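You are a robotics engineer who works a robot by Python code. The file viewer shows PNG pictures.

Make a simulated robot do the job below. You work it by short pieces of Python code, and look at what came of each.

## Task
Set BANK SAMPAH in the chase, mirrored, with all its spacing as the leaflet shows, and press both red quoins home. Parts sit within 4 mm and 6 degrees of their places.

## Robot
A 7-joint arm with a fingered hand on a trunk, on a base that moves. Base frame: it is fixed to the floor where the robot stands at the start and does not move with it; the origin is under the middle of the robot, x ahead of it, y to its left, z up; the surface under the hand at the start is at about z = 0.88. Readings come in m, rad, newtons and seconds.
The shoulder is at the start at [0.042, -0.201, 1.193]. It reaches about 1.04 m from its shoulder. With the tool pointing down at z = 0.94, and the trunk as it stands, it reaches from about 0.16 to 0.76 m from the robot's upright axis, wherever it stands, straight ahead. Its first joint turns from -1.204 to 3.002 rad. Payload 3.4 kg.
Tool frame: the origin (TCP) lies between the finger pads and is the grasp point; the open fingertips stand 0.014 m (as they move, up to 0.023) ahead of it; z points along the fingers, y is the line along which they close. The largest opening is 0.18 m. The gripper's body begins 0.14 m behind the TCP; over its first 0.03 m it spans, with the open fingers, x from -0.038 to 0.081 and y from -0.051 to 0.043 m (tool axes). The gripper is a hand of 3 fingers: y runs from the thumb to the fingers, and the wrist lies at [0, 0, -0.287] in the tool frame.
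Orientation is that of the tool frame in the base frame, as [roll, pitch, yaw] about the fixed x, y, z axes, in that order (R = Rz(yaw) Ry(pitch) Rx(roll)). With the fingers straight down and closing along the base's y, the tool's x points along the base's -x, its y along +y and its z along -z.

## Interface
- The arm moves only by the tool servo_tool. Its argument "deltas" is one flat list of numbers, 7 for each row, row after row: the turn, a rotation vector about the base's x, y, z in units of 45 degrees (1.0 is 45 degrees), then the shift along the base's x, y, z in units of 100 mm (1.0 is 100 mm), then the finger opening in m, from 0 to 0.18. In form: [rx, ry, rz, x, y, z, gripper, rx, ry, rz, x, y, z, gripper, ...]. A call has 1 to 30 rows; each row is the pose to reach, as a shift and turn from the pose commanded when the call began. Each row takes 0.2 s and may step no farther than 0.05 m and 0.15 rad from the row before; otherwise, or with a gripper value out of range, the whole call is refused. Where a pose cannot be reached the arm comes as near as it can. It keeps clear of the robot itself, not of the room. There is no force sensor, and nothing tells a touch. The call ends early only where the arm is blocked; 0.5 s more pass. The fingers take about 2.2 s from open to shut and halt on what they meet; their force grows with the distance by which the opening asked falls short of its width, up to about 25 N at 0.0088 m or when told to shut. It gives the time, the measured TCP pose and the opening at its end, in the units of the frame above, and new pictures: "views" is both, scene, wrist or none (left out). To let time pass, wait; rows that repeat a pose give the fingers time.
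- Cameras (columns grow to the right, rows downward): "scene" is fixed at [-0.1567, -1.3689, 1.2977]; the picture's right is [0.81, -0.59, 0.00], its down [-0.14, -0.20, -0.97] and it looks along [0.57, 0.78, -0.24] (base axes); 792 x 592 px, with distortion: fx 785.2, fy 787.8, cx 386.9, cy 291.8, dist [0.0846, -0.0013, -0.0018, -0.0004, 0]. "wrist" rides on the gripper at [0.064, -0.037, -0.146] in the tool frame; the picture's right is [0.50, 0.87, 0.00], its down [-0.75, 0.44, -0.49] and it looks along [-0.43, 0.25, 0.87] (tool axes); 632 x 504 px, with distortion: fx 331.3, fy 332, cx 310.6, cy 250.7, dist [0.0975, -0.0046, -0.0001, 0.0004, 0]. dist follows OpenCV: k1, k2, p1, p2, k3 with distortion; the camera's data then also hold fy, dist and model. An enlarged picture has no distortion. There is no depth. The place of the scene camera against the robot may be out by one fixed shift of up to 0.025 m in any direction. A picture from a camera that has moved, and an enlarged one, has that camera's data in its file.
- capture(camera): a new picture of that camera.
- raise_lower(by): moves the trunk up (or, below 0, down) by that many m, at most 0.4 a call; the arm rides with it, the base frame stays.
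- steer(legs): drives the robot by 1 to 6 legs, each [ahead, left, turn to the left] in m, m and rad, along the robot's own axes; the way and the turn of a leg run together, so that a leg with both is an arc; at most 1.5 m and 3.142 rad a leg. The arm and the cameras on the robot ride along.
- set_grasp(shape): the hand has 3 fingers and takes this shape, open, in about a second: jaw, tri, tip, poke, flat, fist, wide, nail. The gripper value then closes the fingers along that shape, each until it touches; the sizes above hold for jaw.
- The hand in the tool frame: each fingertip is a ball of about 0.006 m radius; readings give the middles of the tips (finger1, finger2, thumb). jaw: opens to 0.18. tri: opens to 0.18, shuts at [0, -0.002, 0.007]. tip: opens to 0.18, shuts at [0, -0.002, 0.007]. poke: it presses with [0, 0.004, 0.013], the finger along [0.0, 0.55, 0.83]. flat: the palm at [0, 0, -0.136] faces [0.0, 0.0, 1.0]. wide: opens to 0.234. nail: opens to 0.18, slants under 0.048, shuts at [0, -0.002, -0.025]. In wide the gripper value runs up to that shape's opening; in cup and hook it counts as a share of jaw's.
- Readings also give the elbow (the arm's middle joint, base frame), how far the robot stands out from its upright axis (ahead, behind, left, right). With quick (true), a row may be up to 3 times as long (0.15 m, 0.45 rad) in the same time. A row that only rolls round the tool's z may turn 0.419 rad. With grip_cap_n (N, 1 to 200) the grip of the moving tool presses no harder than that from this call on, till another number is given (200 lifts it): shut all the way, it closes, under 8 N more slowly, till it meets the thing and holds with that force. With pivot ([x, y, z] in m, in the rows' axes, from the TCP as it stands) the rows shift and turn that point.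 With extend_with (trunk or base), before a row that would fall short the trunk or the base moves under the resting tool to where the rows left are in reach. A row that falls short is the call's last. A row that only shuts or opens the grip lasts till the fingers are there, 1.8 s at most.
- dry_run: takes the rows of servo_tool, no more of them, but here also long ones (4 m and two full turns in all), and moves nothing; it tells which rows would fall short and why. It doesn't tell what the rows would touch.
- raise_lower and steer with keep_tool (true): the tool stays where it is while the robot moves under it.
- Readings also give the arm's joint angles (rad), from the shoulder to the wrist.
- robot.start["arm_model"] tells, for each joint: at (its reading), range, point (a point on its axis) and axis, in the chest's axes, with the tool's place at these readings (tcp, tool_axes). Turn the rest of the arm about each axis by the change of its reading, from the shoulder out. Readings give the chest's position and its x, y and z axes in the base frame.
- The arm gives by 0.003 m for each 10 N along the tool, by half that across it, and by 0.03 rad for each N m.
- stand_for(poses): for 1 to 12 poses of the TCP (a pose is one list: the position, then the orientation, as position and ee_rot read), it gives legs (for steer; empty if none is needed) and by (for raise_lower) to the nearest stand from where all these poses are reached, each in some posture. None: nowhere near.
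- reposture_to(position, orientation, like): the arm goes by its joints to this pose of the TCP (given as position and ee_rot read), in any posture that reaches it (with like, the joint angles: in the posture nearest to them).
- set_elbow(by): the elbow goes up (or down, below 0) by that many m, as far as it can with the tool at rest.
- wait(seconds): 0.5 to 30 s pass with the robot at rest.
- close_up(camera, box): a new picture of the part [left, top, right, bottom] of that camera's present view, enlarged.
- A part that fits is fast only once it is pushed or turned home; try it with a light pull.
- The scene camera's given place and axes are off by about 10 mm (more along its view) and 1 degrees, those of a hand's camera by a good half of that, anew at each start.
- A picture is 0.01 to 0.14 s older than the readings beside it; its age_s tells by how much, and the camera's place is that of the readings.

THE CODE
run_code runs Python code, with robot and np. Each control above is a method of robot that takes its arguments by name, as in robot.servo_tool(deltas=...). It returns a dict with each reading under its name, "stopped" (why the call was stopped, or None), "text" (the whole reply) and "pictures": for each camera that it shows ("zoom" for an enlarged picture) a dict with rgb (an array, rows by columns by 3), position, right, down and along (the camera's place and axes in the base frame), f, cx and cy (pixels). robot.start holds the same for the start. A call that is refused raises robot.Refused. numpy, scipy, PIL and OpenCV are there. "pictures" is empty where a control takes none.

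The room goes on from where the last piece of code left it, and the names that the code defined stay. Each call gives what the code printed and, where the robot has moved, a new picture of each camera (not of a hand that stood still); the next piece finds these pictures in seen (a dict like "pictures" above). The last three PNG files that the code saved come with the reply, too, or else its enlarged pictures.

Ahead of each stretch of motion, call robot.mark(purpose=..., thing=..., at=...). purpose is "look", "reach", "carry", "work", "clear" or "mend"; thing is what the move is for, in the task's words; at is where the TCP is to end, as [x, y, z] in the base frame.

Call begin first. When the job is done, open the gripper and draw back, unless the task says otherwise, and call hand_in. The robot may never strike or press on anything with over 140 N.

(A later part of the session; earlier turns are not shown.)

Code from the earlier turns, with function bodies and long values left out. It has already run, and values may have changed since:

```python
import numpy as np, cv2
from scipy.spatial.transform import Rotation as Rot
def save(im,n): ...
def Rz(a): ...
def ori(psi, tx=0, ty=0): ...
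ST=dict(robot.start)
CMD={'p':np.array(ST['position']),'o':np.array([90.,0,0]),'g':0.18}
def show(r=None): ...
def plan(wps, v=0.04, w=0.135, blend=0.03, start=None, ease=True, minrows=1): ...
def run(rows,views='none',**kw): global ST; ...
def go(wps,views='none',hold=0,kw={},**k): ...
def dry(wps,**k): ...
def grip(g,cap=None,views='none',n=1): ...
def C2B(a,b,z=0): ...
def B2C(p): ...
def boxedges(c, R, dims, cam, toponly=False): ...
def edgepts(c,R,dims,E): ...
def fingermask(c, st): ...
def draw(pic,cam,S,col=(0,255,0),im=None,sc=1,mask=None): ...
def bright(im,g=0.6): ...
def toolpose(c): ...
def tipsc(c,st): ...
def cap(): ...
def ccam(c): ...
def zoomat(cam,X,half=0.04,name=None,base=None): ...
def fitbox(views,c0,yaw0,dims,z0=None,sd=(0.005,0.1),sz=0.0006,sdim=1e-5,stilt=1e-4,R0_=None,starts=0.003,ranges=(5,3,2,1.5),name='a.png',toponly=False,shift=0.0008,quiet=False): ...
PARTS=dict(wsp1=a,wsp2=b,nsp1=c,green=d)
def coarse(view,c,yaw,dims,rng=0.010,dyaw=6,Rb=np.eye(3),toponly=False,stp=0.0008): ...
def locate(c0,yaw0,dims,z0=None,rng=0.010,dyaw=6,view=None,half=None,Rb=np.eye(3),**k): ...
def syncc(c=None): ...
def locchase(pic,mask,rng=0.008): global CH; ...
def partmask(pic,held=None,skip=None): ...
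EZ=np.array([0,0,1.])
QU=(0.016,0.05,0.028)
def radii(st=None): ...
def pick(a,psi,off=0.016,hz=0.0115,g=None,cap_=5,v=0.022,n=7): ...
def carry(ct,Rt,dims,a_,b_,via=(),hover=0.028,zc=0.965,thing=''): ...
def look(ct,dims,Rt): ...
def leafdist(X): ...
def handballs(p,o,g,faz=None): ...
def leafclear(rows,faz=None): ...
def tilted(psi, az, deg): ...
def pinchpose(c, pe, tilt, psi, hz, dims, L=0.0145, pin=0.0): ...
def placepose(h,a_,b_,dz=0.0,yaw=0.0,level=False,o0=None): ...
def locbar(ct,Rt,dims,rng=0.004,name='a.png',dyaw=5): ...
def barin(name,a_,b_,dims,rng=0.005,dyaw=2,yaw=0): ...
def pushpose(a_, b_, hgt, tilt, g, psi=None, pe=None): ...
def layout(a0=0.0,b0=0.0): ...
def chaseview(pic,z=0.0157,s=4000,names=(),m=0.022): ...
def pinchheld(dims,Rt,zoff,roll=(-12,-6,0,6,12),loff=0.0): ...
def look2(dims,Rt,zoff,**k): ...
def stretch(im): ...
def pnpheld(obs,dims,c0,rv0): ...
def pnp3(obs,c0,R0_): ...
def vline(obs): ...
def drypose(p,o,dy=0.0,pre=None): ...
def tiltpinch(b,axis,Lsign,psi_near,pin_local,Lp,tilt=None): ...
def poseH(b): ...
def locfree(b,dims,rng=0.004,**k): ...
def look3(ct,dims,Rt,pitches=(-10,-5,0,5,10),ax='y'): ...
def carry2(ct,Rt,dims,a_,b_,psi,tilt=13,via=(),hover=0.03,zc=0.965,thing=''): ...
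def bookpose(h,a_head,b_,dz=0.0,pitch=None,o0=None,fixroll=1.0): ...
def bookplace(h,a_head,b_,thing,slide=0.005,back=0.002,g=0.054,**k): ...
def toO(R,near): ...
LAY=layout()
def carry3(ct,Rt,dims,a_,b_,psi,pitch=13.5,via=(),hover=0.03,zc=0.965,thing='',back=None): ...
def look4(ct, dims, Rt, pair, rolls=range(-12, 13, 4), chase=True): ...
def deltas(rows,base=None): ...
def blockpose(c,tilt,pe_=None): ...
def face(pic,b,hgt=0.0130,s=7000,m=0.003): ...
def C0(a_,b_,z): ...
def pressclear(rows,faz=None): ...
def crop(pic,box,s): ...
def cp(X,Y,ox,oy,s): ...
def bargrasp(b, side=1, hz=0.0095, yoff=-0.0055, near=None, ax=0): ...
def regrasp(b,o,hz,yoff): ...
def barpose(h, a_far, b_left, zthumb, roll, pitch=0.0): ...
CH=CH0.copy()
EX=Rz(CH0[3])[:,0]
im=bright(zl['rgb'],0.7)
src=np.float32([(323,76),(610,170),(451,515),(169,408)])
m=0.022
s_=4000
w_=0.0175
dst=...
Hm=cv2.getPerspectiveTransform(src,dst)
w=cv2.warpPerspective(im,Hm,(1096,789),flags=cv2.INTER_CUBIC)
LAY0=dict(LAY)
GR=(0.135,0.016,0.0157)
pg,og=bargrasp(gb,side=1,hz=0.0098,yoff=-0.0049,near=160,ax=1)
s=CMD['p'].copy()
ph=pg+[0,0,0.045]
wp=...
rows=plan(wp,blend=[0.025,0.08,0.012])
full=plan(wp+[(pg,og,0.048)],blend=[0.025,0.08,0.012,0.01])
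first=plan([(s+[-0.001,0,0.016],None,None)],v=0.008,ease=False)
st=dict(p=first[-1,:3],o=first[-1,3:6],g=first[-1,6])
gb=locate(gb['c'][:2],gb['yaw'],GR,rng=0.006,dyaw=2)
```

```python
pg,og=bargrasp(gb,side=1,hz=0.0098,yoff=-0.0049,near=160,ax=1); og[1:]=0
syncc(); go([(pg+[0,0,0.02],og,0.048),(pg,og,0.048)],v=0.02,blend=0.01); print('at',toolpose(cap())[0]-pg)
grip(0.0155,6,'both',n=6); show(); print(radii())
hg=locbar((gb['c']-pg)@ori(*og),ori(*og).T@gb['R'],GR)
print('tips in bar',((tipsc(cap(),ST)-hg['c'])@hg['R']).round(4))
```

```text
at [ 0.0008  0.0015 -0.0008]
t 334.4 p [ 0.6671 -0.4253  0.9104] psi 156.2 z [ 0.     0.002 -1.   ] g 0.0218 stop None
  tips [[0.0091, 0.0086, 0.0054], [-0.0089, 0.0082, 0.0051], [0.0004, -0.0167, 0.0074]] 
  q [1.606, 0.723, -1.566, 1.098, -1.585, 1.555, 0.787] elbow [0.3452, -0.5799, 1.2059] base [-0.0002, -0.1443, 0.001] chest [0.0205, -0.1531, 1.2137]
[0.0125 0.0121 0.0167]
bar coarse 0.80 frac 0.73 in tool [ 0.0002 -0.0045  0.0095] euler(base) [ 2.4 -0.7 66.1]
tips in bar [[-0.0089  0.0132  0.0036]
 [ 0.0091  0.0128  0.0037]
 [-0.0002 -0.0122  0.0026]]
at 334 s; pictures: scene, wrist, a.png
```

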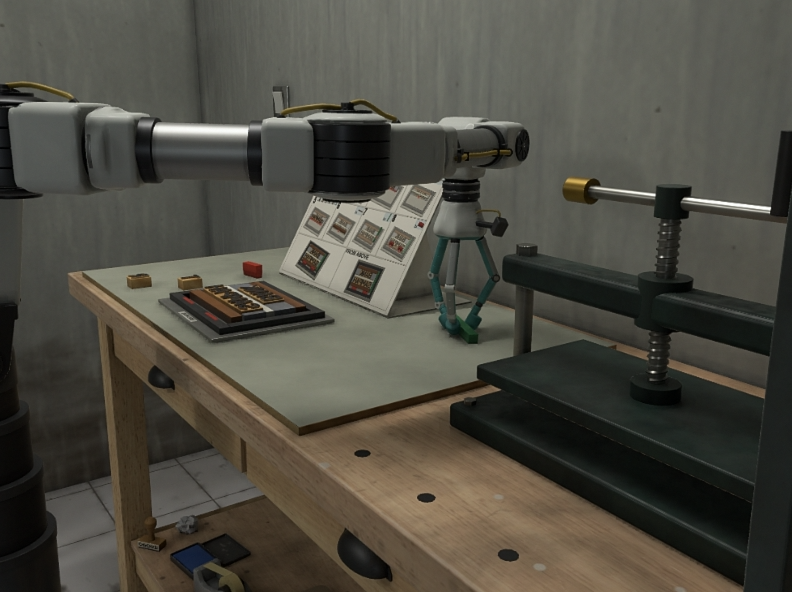

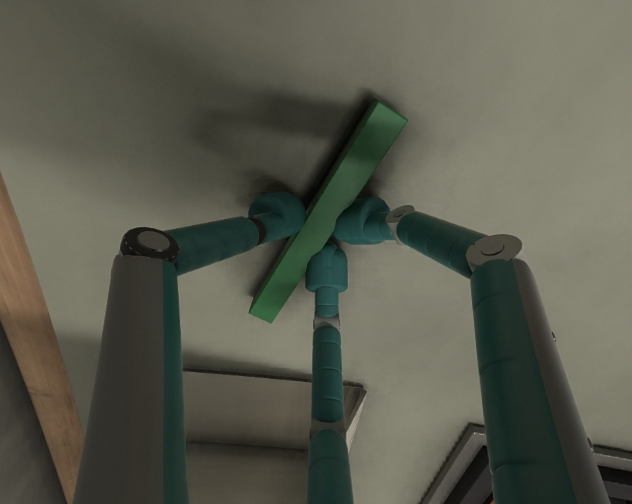

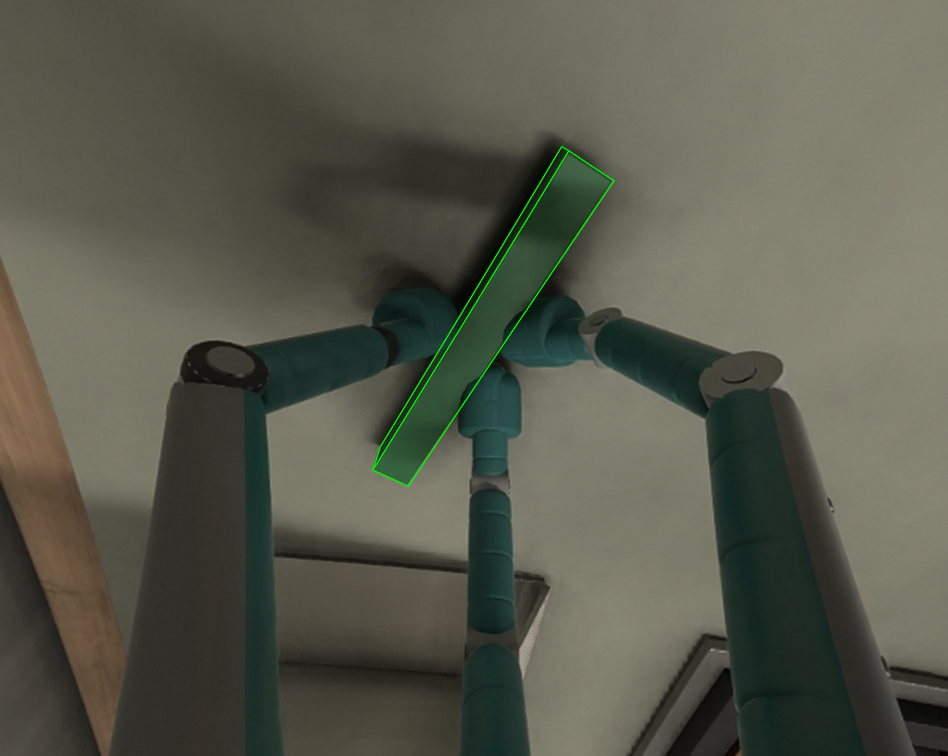

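```python
def greenpose(h,a_far,b_c,zthumb,roll,pitch=0.0,verbose=True):
    Rc=Rz(np.pi)@Rot.from_euler('xy',[-roll,-pitch],degrees=True).as_matrix(); hd=np.array(GR)/2
    K=np.array([(x,y,z) for x in(-1,1) for y in(-1,1) for z in(-1,1)])*hd@Rc.T
    Rtool=Rc@h['Rt'].T; T=(np.array(ST['fingertips'])-h['ct'])@Rtool.T
    c=np.array([a_far-K[:,0].max(),b_c-K[::2,1].mean(),zthumb-T[2,2]])
    if verbose: print('centre',c.round(4),'tips',(T+c).round(4).tolist(),'\nbottom corners',(K+c)[::2].round(4).tolist())
    R2=Rz(CH[3])@Rtool; return C2B(*c)-R2@h['ct'],toO(R2,266)
p,o=greenpose(hg,-0.0025,-0.2208,0.0232,7,2); print(p,o)
syncc(); s=CMD['p'].copy(); o0=CMD['o'].copy()
first=plan([(s+[0,0,0.012],None,None)],v=0.006,ease=False); st=dict(p=first[-1,:3],o=first[-1,3:6],g=first[-1,6])
wp=[(s+[-0.008,-0.004,0.05],None,None),(np.array([0.50,-0.37,0.965]),o0+(o-o0)*0.6,None),(p+[0,-0.004,0.04],o,None),(p+0.016*EZ,o,None)]
rows=np.r_[first,plan(wp,blend=[0.025,0.07,0.02],start=st,v=0.035)]; print(len(rows)); leafclear(rows)
t=robot.dry_run(deltas=deltas(rows[:30]))['text']; print(t); assert 'every row is in reach' in t
robot.mark(purpose='carry',thing='green bar',at=[float(x) for x in p])
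run(rows,'both'); show()
hg2=locbar(hg['ct'],hg['Rt'],GR); print('tips in bar',((tipsc(cap(),ST)-hg2['c'])@hg2['R']).round(4))
pic=cap(); locchase(pic,partmask(pic,hg2),rng=0.005); save(chaseview(pic,0.0157,names=list(LAY)[:18]),'b.png')
```

```text
centre [-0.0703 -0.2218  0.0192] tips [[-0.0613, -0.2353, 0.0208], [-0.0793, -0.2349, 0.0216], [-0.0699, -0.21, 0.0232]] 
bottom corners [[-0.003, -0.2129, 0.01], [-0.0031, -0.2287, 0.0081], [-0.138, -0.2129, 0.0147], [-0.138, -0.2287, 0.0128]]
[ 0.4327 -0.2243  0.9285] [265.7929   9.3631  -1.4056]
20
leaflet clearance (np.float64(0.0436), 'finger150', array([  0.667,  -0.425,   0.914, 156.16 ]))
every row is in reach
fingertips at the last pose, as now bent (base frame): [[0.441, -0.232, 0.939], [0.424, -0.231, 0.939], [0.434, -0.207, 0.941]]
t 339.2 p [ 0.4339 -0.2244  0.9451] psi 265.6 z [-0.013  0.175 -0.984] g 0.0193 stop None
  tips [[0.0076, 0.0072, 0.0056], [-0.0057, 0.0078, 0.0052], [-0.0001, -0.0152, 0.0067]] 
  q [1.604, 0.815, -1.504, 1.977, -1.489, 1.47, -0.335] elbow [0.3204, -0.6051, 1.2069] base [-0.0002, -0.1444, 0.001] chest [0.0198, -0.1527, 1.2117]
bar coarse 0.60 frac 0.64 in tool [ 0.0032 -0.0088  0.0103] euler(base) [ -1.2  -0.4 177. ]
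tips in bar [[-0.0041  0.0166  0.0021]
 [ 0.0092  0.017   0.0026]
 [ 0.0031 -0.0058  0.0046]]
chase off [-0.0019 -0.0019 -0.0007] yaw -0.06 frac 0.72 sd [0.0005 0.0003 0.0003]
at 339 s; pictures: scene, wrist, a.png, b.png
```

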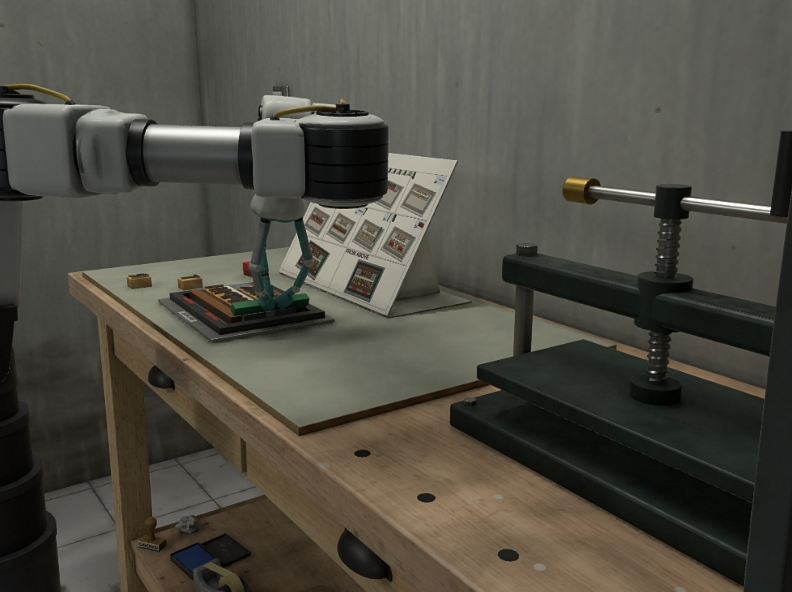

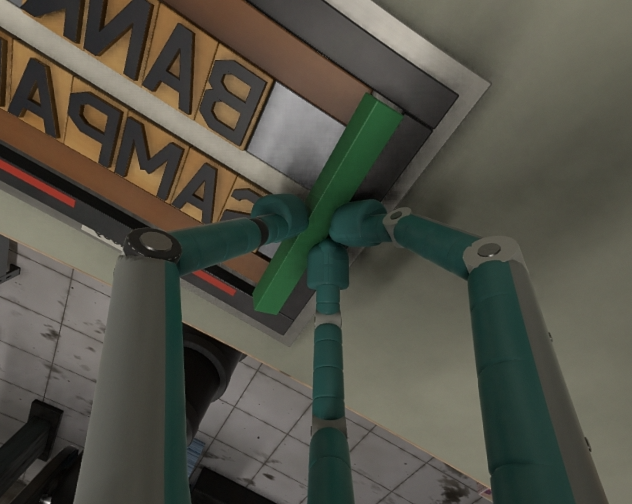

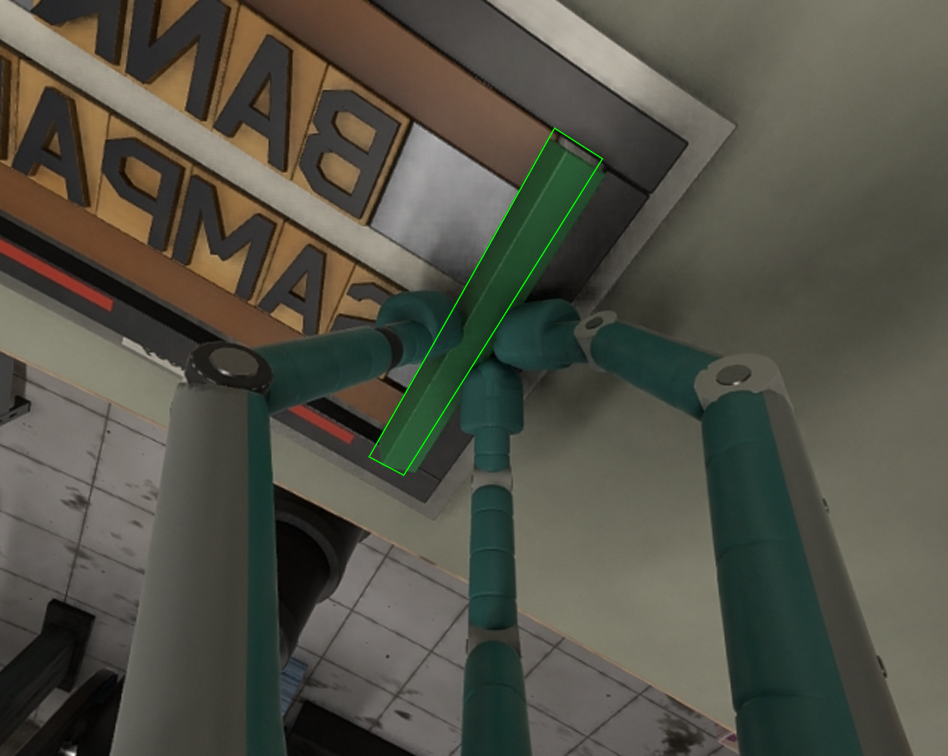

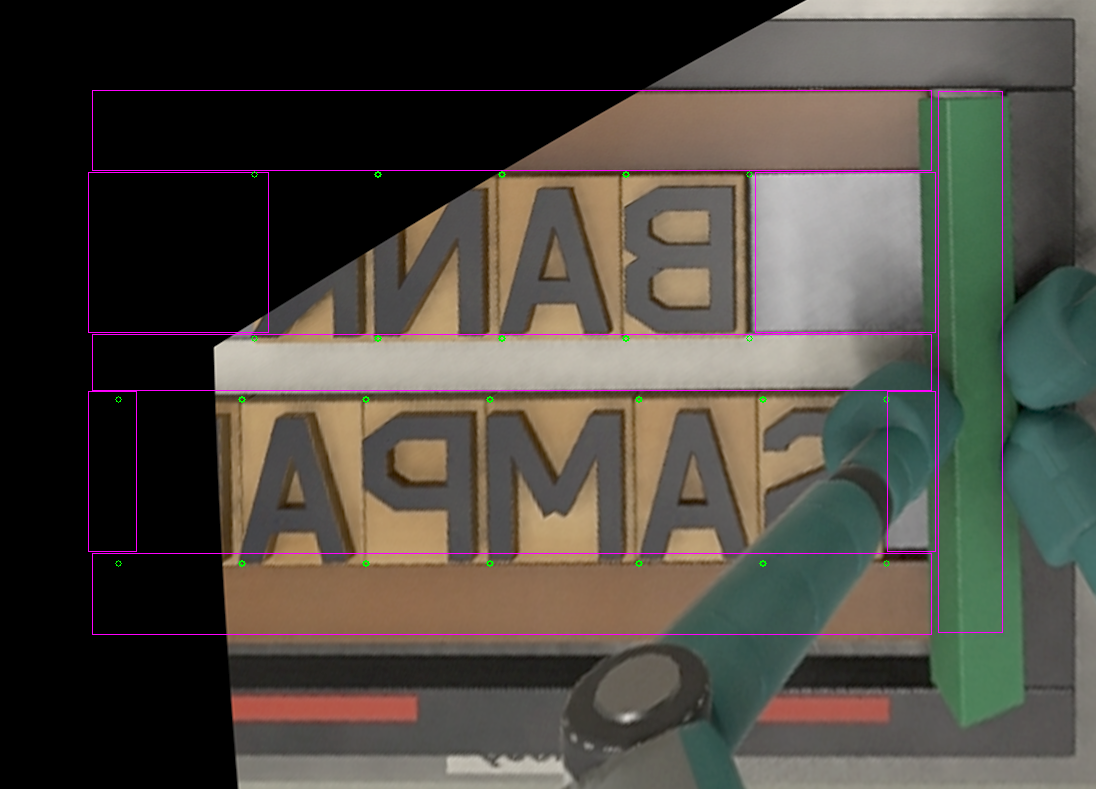

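```python
pic=cap(); p_,R_=toolpose(pic); c=p_+R_@hg['ct']; Rb=R_@hg['Rt']
zw=zoomat('wrist',c+0.012*EX,0.075); zs=zoomat('scene',c,0.08)
mw=fingermask(zw,ST)
res=[]
for t in range(-40,5,5):
    Rq=Rb@Rot.from_euler('x',t,degrees=True).as_matrix()
    for dz in(-0.001,0.001):
        sc,c1_,y=coarse((zw,mw),c+[0,0,dz],0,GR,0.004,2,Rq); res.append((sc,t,c1_,y,Rq))
res.sort(key=lambda x:-x[0]); print([(round(r[0],2),r[1]) for r in res[:6]])
b=res[0]
f=fitbox([(zw,mw),(zs,None)],b[2],b[3],GR,starts=0,ranges=(2.5,2,1.5),R0_=b[4],stilt=0.06,sz=0.0015,name=None)
print(Rot.from_matrix(Rz(-CH[3]-np.pi)@f['R']).as_euler('xyz',degrees=True), B2C(f['c']))
save(draw(zw,ccam(zw),edgepts(f['c'],f['R'],GR,boxedges(f['c'],f['R'],GR,zw['position'])),sc=1.5),'a.png'); save(bright(zs['rgb'],0.7),'b.png'); save(fitbox.im,'c.png')
print('tips in bar',((tipsc(cap(),ST)-f['c'])@f['R']).round(4))
```

```text
[(np.float64(0.72), -15), (np.float64(0.71), -20), (np.float64(0.7), -15), (np.float64(0.65), -10), (np.float64(0.65), -20), (np.float64(0.64), -25)]
fit c [ 0.4355 -0.2177  0.932 ] yaw 1.1 tilt [1.4 1.2] dims [0.135  0.016  0.0157] frac 0.54 moved [-0.0012  0.0003 -0.0034] shifts [-0.0016  0.0013  0.0013]
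[-23.8634  -3.283    1.3191] [-0.0668 -0.2195  0.0321]
tips in bar [[-0.0041  0.0106  0.0115]
 [ 0.0092  0.011   0.0116]
 [ 0.0032 -0.011   0.0048]]
at 339 s; pictures: a.png, b.png, c.png
```

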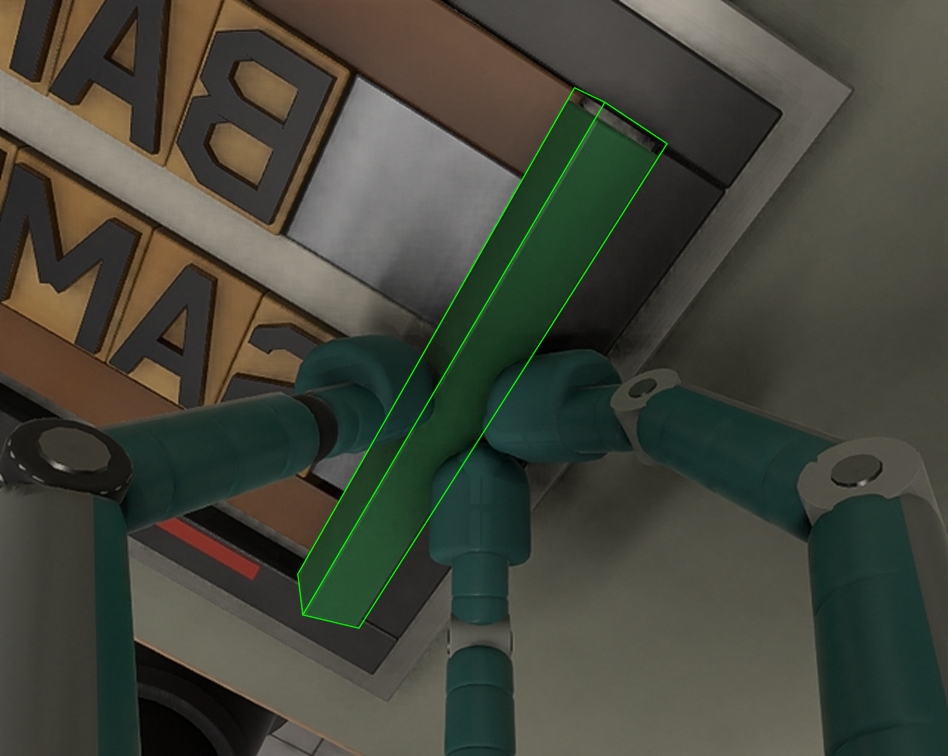

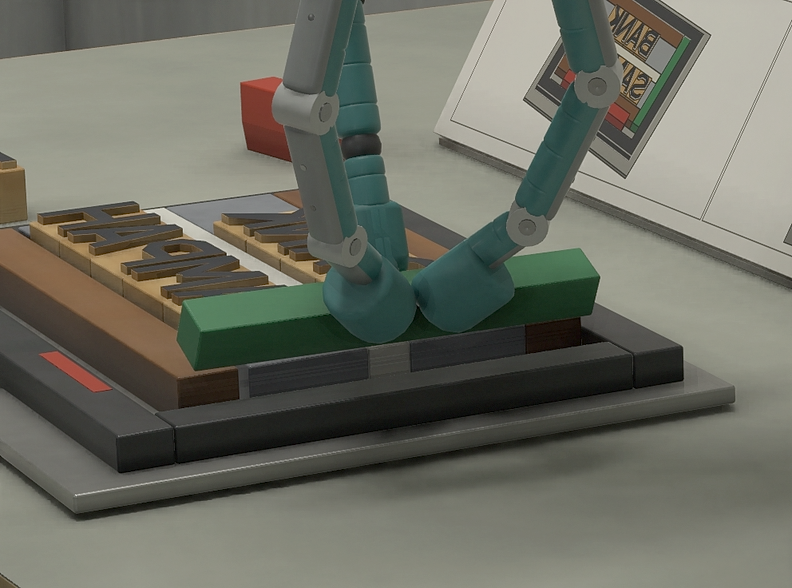

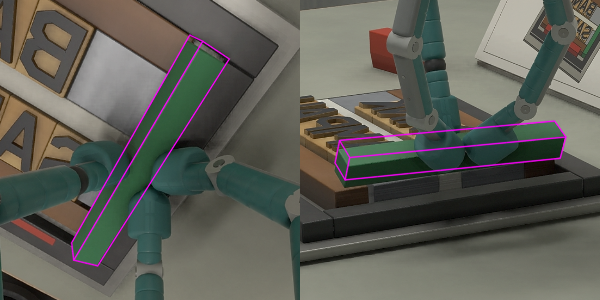

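```python
save(np.concatenate([crop(zw,[355,45,455,125],6),crop(zw,[175,355,275,435],6)],1),'a.png')
save(np.concatenate([crop(zs,[150,290,250,380],6),crop(zs,[530,235,630,325],6)],1),'b.png')
```

```text
at 339 s; pictures: a.png, b.png
```

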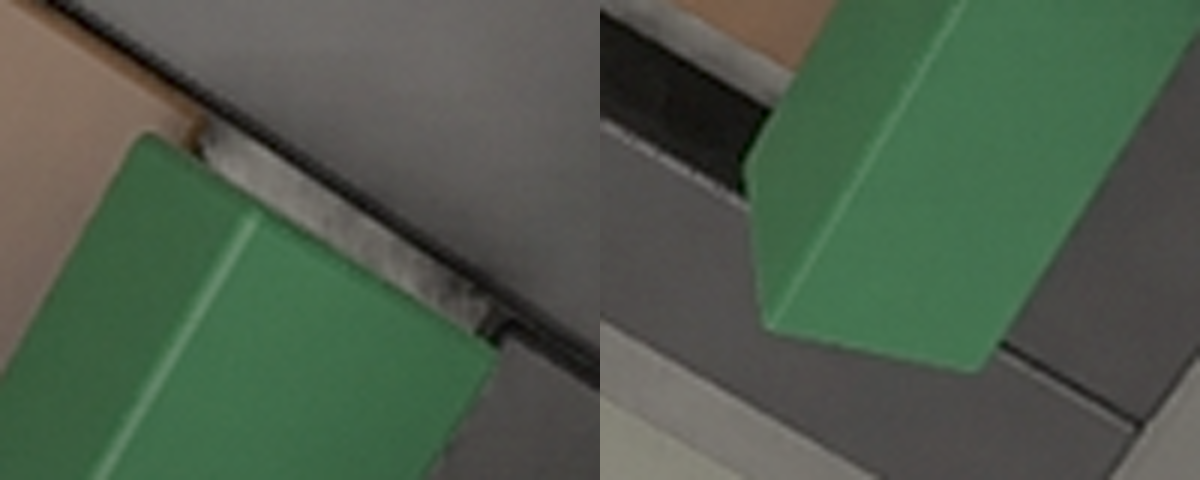

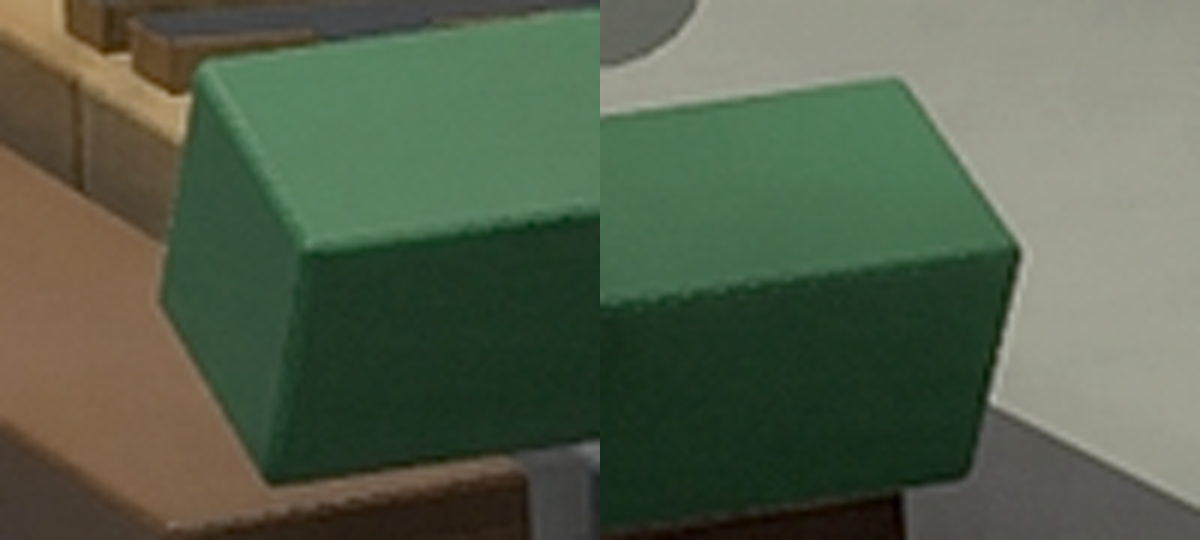

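```python
gx,gy,gz=np.array(GR)/2
obs=[(zw,(-gx,-gy,-gz),cp(141,128,355,45,6)),(zw,(-gx,-gy,gz),cp(255,211,355,45,6)),(zw,(-gx,gy,gz),cp(503,353,355,45,6)),
(zw,(gx,-gy,-gz),cp(142,162,175,355,6)),(zw,(gx,-gy,gz),cp(166,329,175,355,6)),(zw,(gx,gy,gz),cp(382,375,175,355,6)),
(zs,(gx,-gy,gz),cp(200,61,150,290,6)),(zs,(gx,gy,gz),cp(304,251,150,290,6)),(zs,(gx,gy,-gz),cp(266,488,150,290,6)),(zs,(gx,-gy,-gz),cp(158,301,150,290,6)),
(zs,(-gx,-gy,gz),cp(302,76,530,235,6)),(zs,(-gx,gy,gz),cp(423,250,530,235,6)),(zs,(-gx,gy,-gz),cp(370,480,530,235,6))]
hg2=pnpheld(obs,GR,f['c'],Rot.from_matrix(f['R']).as_rotvec())
print(Rot.from_matrix(Rz(-CH[3]-np.pi)@hg2['R']).as_euler('xyz',degrees=True), B2C(hg2['c']))
f=fitbox([(zw,mw)],hg2['c'],0,GR,starts=0,ranges=(1.5,1.2),R0_=hg2['R'],stilt=0.02,sz=0.0005,name=None)
print(Rot.from_matrix(Rz(-CH[3]-np.pi)@f['R']).as_euler('xyz',degrees=True), B2C(f['c']))
save(draw(zw,ccam(zw),edgepts(f['c'],f['R'],GR,boxedges(f['c'],f['R'],GR,zw['position'])),sc=1.5),'a.png')
```

```text
shift [-0.0001 -0.      0.0006] res [-0.1 -0.   0.1 -0.3  0.3  0.5 -0.1  0.  -0.3 -0.  -0.1 -0.  -0.1 -0.1  0.5 -0.   0.3  0.3 -0.  -0.1 -0.4 -0.2 -0.1  0.1 -0.2  0.2]
ct [ 0.0003 -0.0055  0.0153] euler [-24.9  -1.  176.9] 
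tips in part [[-0.0071  0.01    0.0127]
 [ 0.0062  0.0102  0.0132]
 [ 0.0002 -0.0116  0.0058]]
[-24.8526  -0.9963   1.2451] [-0.0695 -0.2195  0.031 ]
fit c [ 0.4329 -0.2176  0.9307] yaw 0.1 tilt [-0.5  0.3] dims [0.135  0.016  0.0157] frac 0.92 moved [ 0.0002 -0.     -0.0002] shifts []
[-24.3384  -1.2994   1.3095] [-0.0693 -0.2195  0.0308]
at 339 s; pictures: a.png
```

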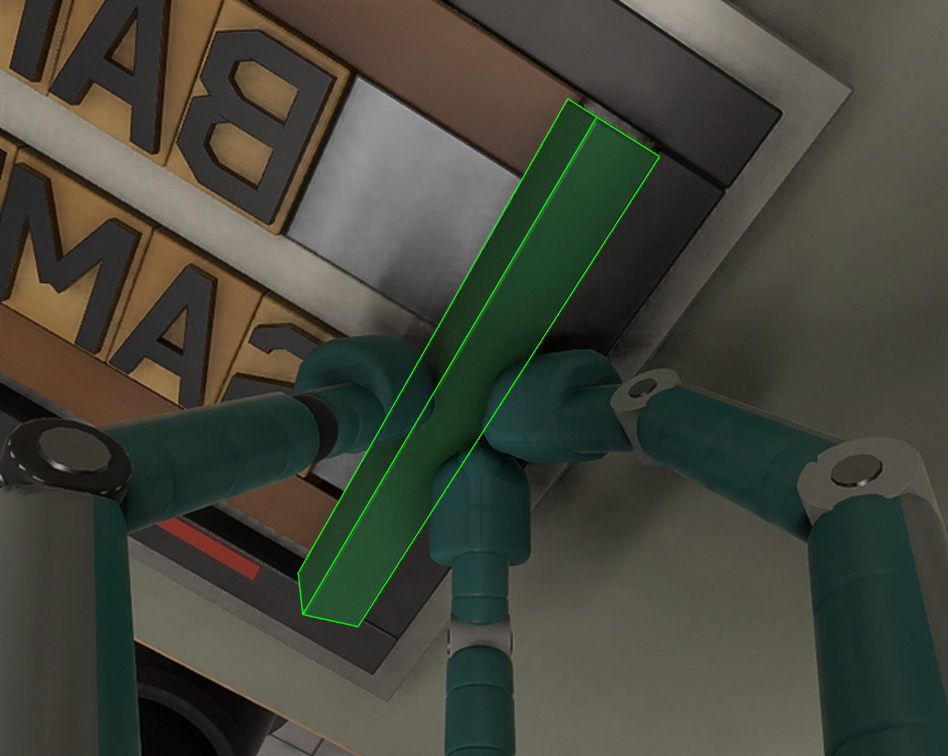

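```python
p_,R_=toolpose(cap()); hg2=dict(f); hg2['ct']=(f['c']-p_)@R_; hg2['Rt']=R_.T@f['R']
p,o=greenpose(hg2,-0.003,-0.2204,0.0305,8,1.5); print(p,o)
syncc(); CMD['o']=toO(CMD['R'],266)
go([(p,o,None)],v=0.01,w=0.13,views='both'); show()
def regreen(h):
    pic=cap(); p_,R_=toolpose(pic); c=p_+R_@h['ct']; Rb=R_@h['Rt']; zw=zoomat('wrist',c+0.012*EX,0.075); mw=fingermask(zw,ST); best=None
    for t in(0,-6,6):
        for dz in(0,-0.0015):
            f=fitbox([(zw,mw)],c+[0,0,dz],0,GR,starts=0,ranges=(2,1.5,1.2),R0_=Rb@Rot.from_euler('x',t,degrees=True).as_matrix(),stilt=0.05,sz=0.001,name=None,quiet=True)
            if best is None or f['frac']>best['frac']: best=f
    f=best; f['ct']=(f['c']-p_)@R_; f['Rt']=R_.T@f['R']
    locchase(pic,partmask(pic,f),rng=0.005)
    K=np.array([(x,y,-1) for x in(-1,1) for y in(-1,1)])*np.array(GR)/2@f['R'].T+f['c']
    print('frac %.2f'%f['frac'],'ct',f['ct'],'euler',Rot.from_matrix(Rz(-CH[3]-np.pi)@f['R']).as_euler('xyz',degrees=True).round(1),'\nbottom',B2C(K).round(4).tolist(),'\ntips',B2C(tipsc(pic,ST)).round(4).tolist())
    save(draw(zw,ccam(zw),edgepts(f['c'],f['R'],GR,boxedges(f['c'],f['R'],GR,zw['position'])),sc=1.5),'a.png')
    save(bright(zoomat('scene',f['c'],0.08)['rgb'],0.7),'b.png'); return f
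hg3=regreen(hg2)
```

```text
centre [-0.0707 -0.2215  0.0229] tips [[-0.0636, -0.2332, 0.0339], [-0.0769, -0.2334, 0.0347], [-0.0709, -0.2109, 0.0305]] 
bottom corners [[-0.0034, -0.2125, 0.0144], [-0.0035, -0.2283, 0.0122], [-0.1384, -0.2125, 0.018], [-0.1384, -0.2283, 0.0157]]
[ 0.4309 -0.2232  0.9388] [264.4473  -6.409   -1.2523]
t 340.4 p [ 0.4314 -0.221   0.9392] psi 264.5 z [-0.035 -0.108 -0.993] g 0.0193 stop None
  tips [[0.0076, 0.0072, 0.0056], [-0.0057, 0.0078, 0.0052], [-0.0001, -0.0152, 0.0067]] 
  q [1.679, 0.588, -1.592, 1.883, -1.527, 1.682, -0.182] elbow [0.3716, -0.5368, 1.2284] base [-0.0002, -0.1443, -0.001] chest [0.0215, -0.1527, 1.2104]
chase off [-0.0016 -0.0013 -0.0003] yaw -0.16 frac 0.83 sd [0.0004 0.0003 0.0003]
frac 0.90 ct [ 0.0006 -0.0054  0.0156] euler [-8.  -2.  -0.1] 
bottom [[-0.0036, -0.213, 0.0136], [-0.0037, -0.2289, 0.0114], [-0.1385, -0.2128, 0.0183], [-0.1386, -0.2286, 0.0161]] 
tips [[-0.0638, -0.2335, 0.0338], [-0.0771, -0.2337, 0.0346], [-0.0711, -0.2112, 0.0304]]
at 340 s; pictures: scene, wrist, a.png, b.png
```

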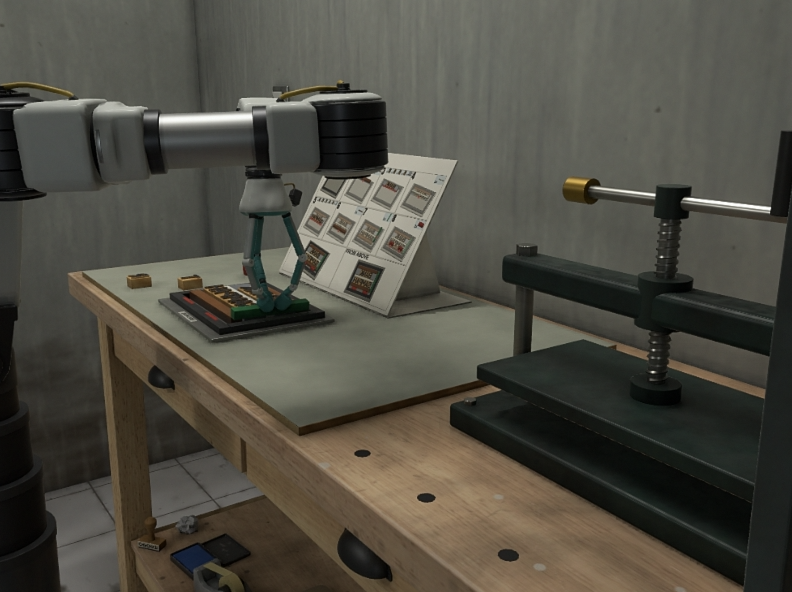

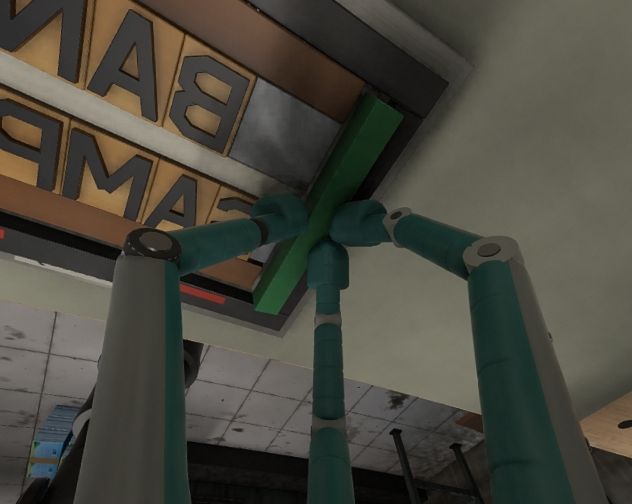

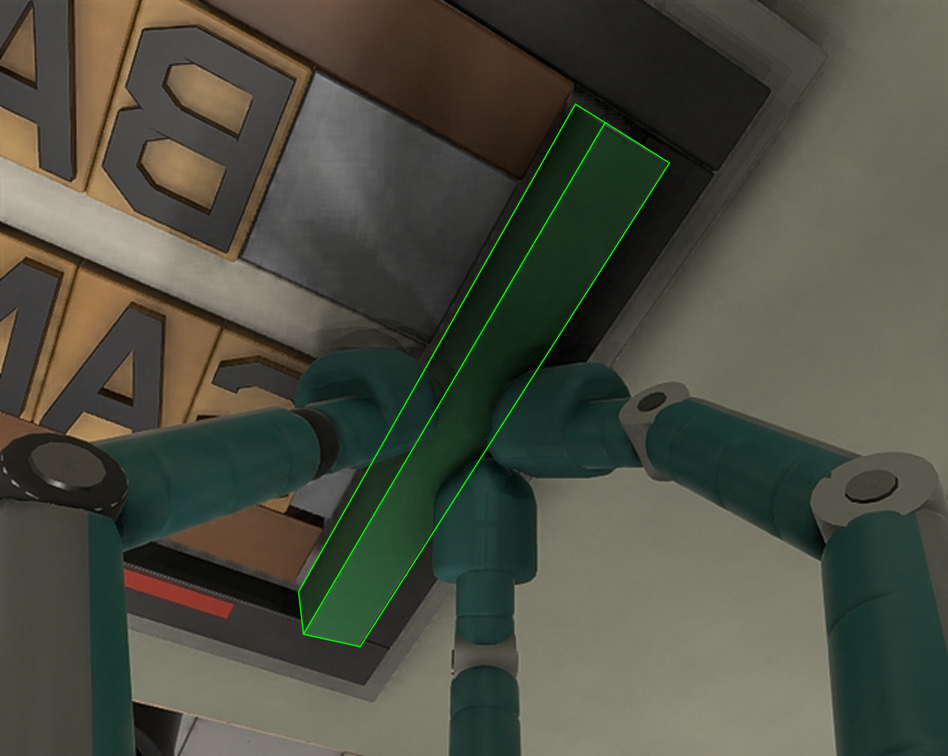

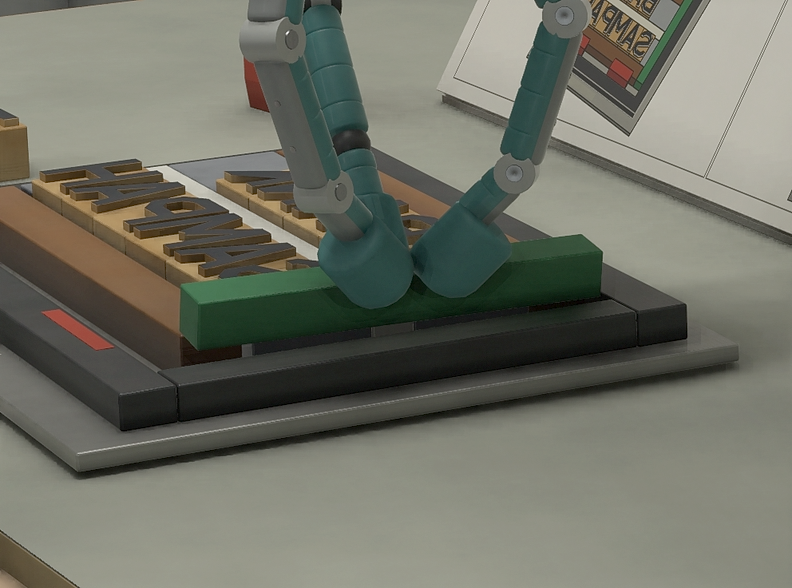

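```python
p,o=greenpose(hg3,-0.0018,-0.2207,0.0242,4,1.0); print(p,o)
syncc(); CMD['o']=toO(CMD['R'],266)
go([(p,o,None)],v=0.004,w=0.05); hg4=regreen(hg3)
```

```text
centre [-0.0694 -0.2212  0.0172] tips [[-0.0626, -0.232, 0.0293], [-0.0759, -0.2322, 0.0299], [-0.0699, -0.21, 0.0242]] 
bottom corners [[-0.0021, -0.2127, 0.0088], [-0.0021, -0.2287, 0.0076], [-0.1371, -0.2127, 0.0111], [-0.1371, -0.2287, 0.01]]
[ 0.4319 -0.2209  0.9338] [264.4049 -10.4307  -0.4342]
chase off [-0.0012 -0.0017 -0.0006] yaw -0.11 frac 0.82 sd [0.0004 0.0003 0.0002]
frac 0.88 ct [ 0.0007 -0.0058  0.0153] euler [-6.1 -0.8  0.3] 
bottom [[-0.0018, -0.2122, 0.0098], [-0.0018, -0.2281, 0.0081], [-0.1368, -0.2128, 0.0116], [-0.1368, -0.2287, 0.0099]] 
tips [[-0.0623, -0.2324, 0.0295], [-0.0756, -0.2327, 0.0301], [-0.0697, -0.2104, 0.0244]]
at 341 s; pictures: scene, wrist, a.png, b.png
```

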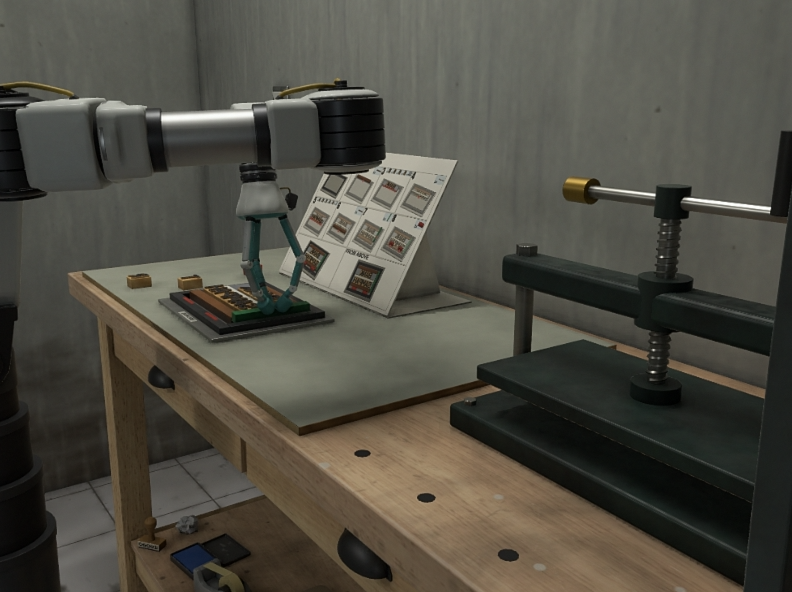

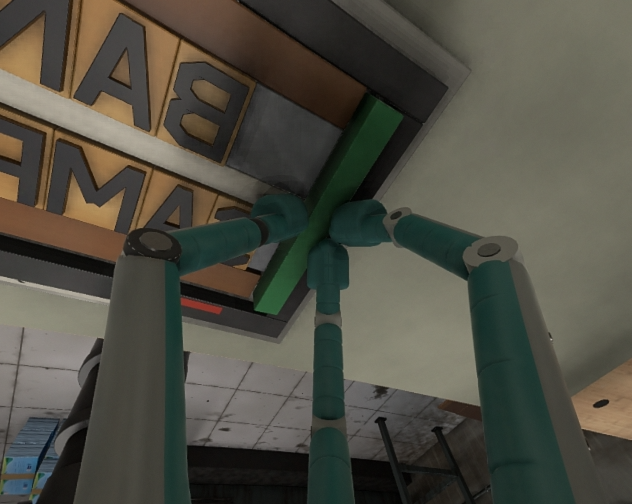

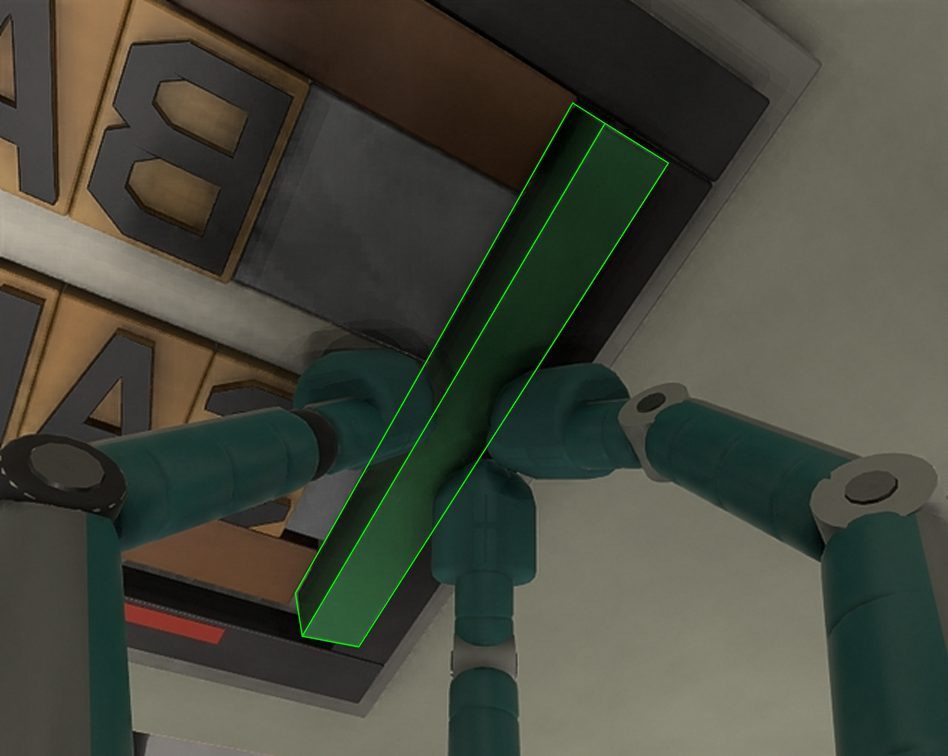

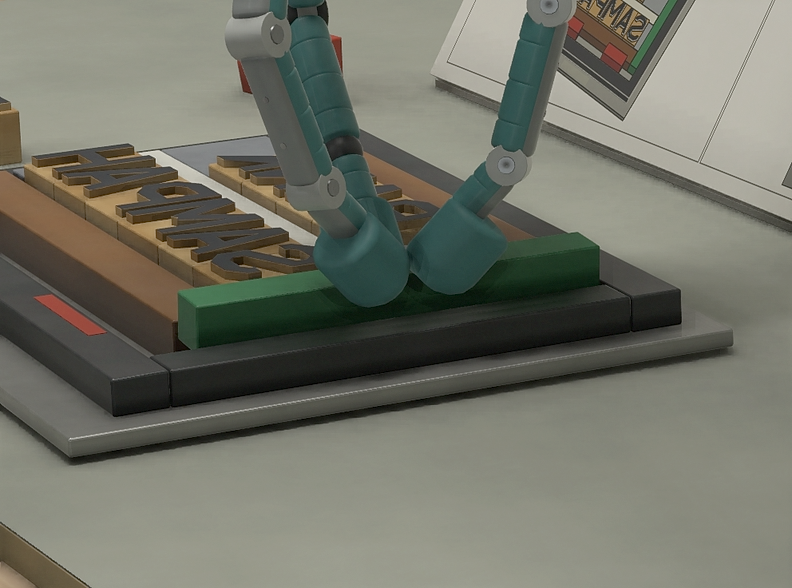

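```python
robot.mark(purpose='clear',thing='green bar',at=[float(x) for x in CMD['p']])
grip(0.034,None,'both',n=2); show()
pic=cap(); locchase(pic,partmask(pic,dict(c=C2B(-0.069,-0.2205,0.008),R=Rz(CH[3]),dims=GR)),rng=0.005)
f=barin('green',-0.069,-0.2205,GR,rng=0.002,dyaw=1)
save(bright(zoomat('scene',f['c'],0.08)['rgb'],0.7),'b.png')
```

```text
t 342.8 p [ 0.4328 -0.2209  0.9341] psi 264.7 z [-0.024 -0.182 -0.983] g 0.0345 stop None
  tips [[0.0201, 0.011, 0.0072], [-0.0195, 0.0122, 0.0075], [0.0005, -0.0234, 0.007]] 
  q [1.689, 0.531, -1.621, 1.862, -1.55, 1.723, -0.154] elbow [0.3836, -0.5162, 1.2289] base [-0.0002, -0.1443, 0.001] chest [0.0213, -0.153, 1.2104]
chase off [-0.0012 -0.0016 -0.0003] yaw -0.08 frac 0.83 sd [0.0004 0.0003 0.0002]
green a -69.9 b -218.9 yaw 0.44  | head -2.4 foot -137.4 left -210.9 right -226.9 frac 0.53
at 343 s; pictures: scene, wrist, a.png, b.png
```

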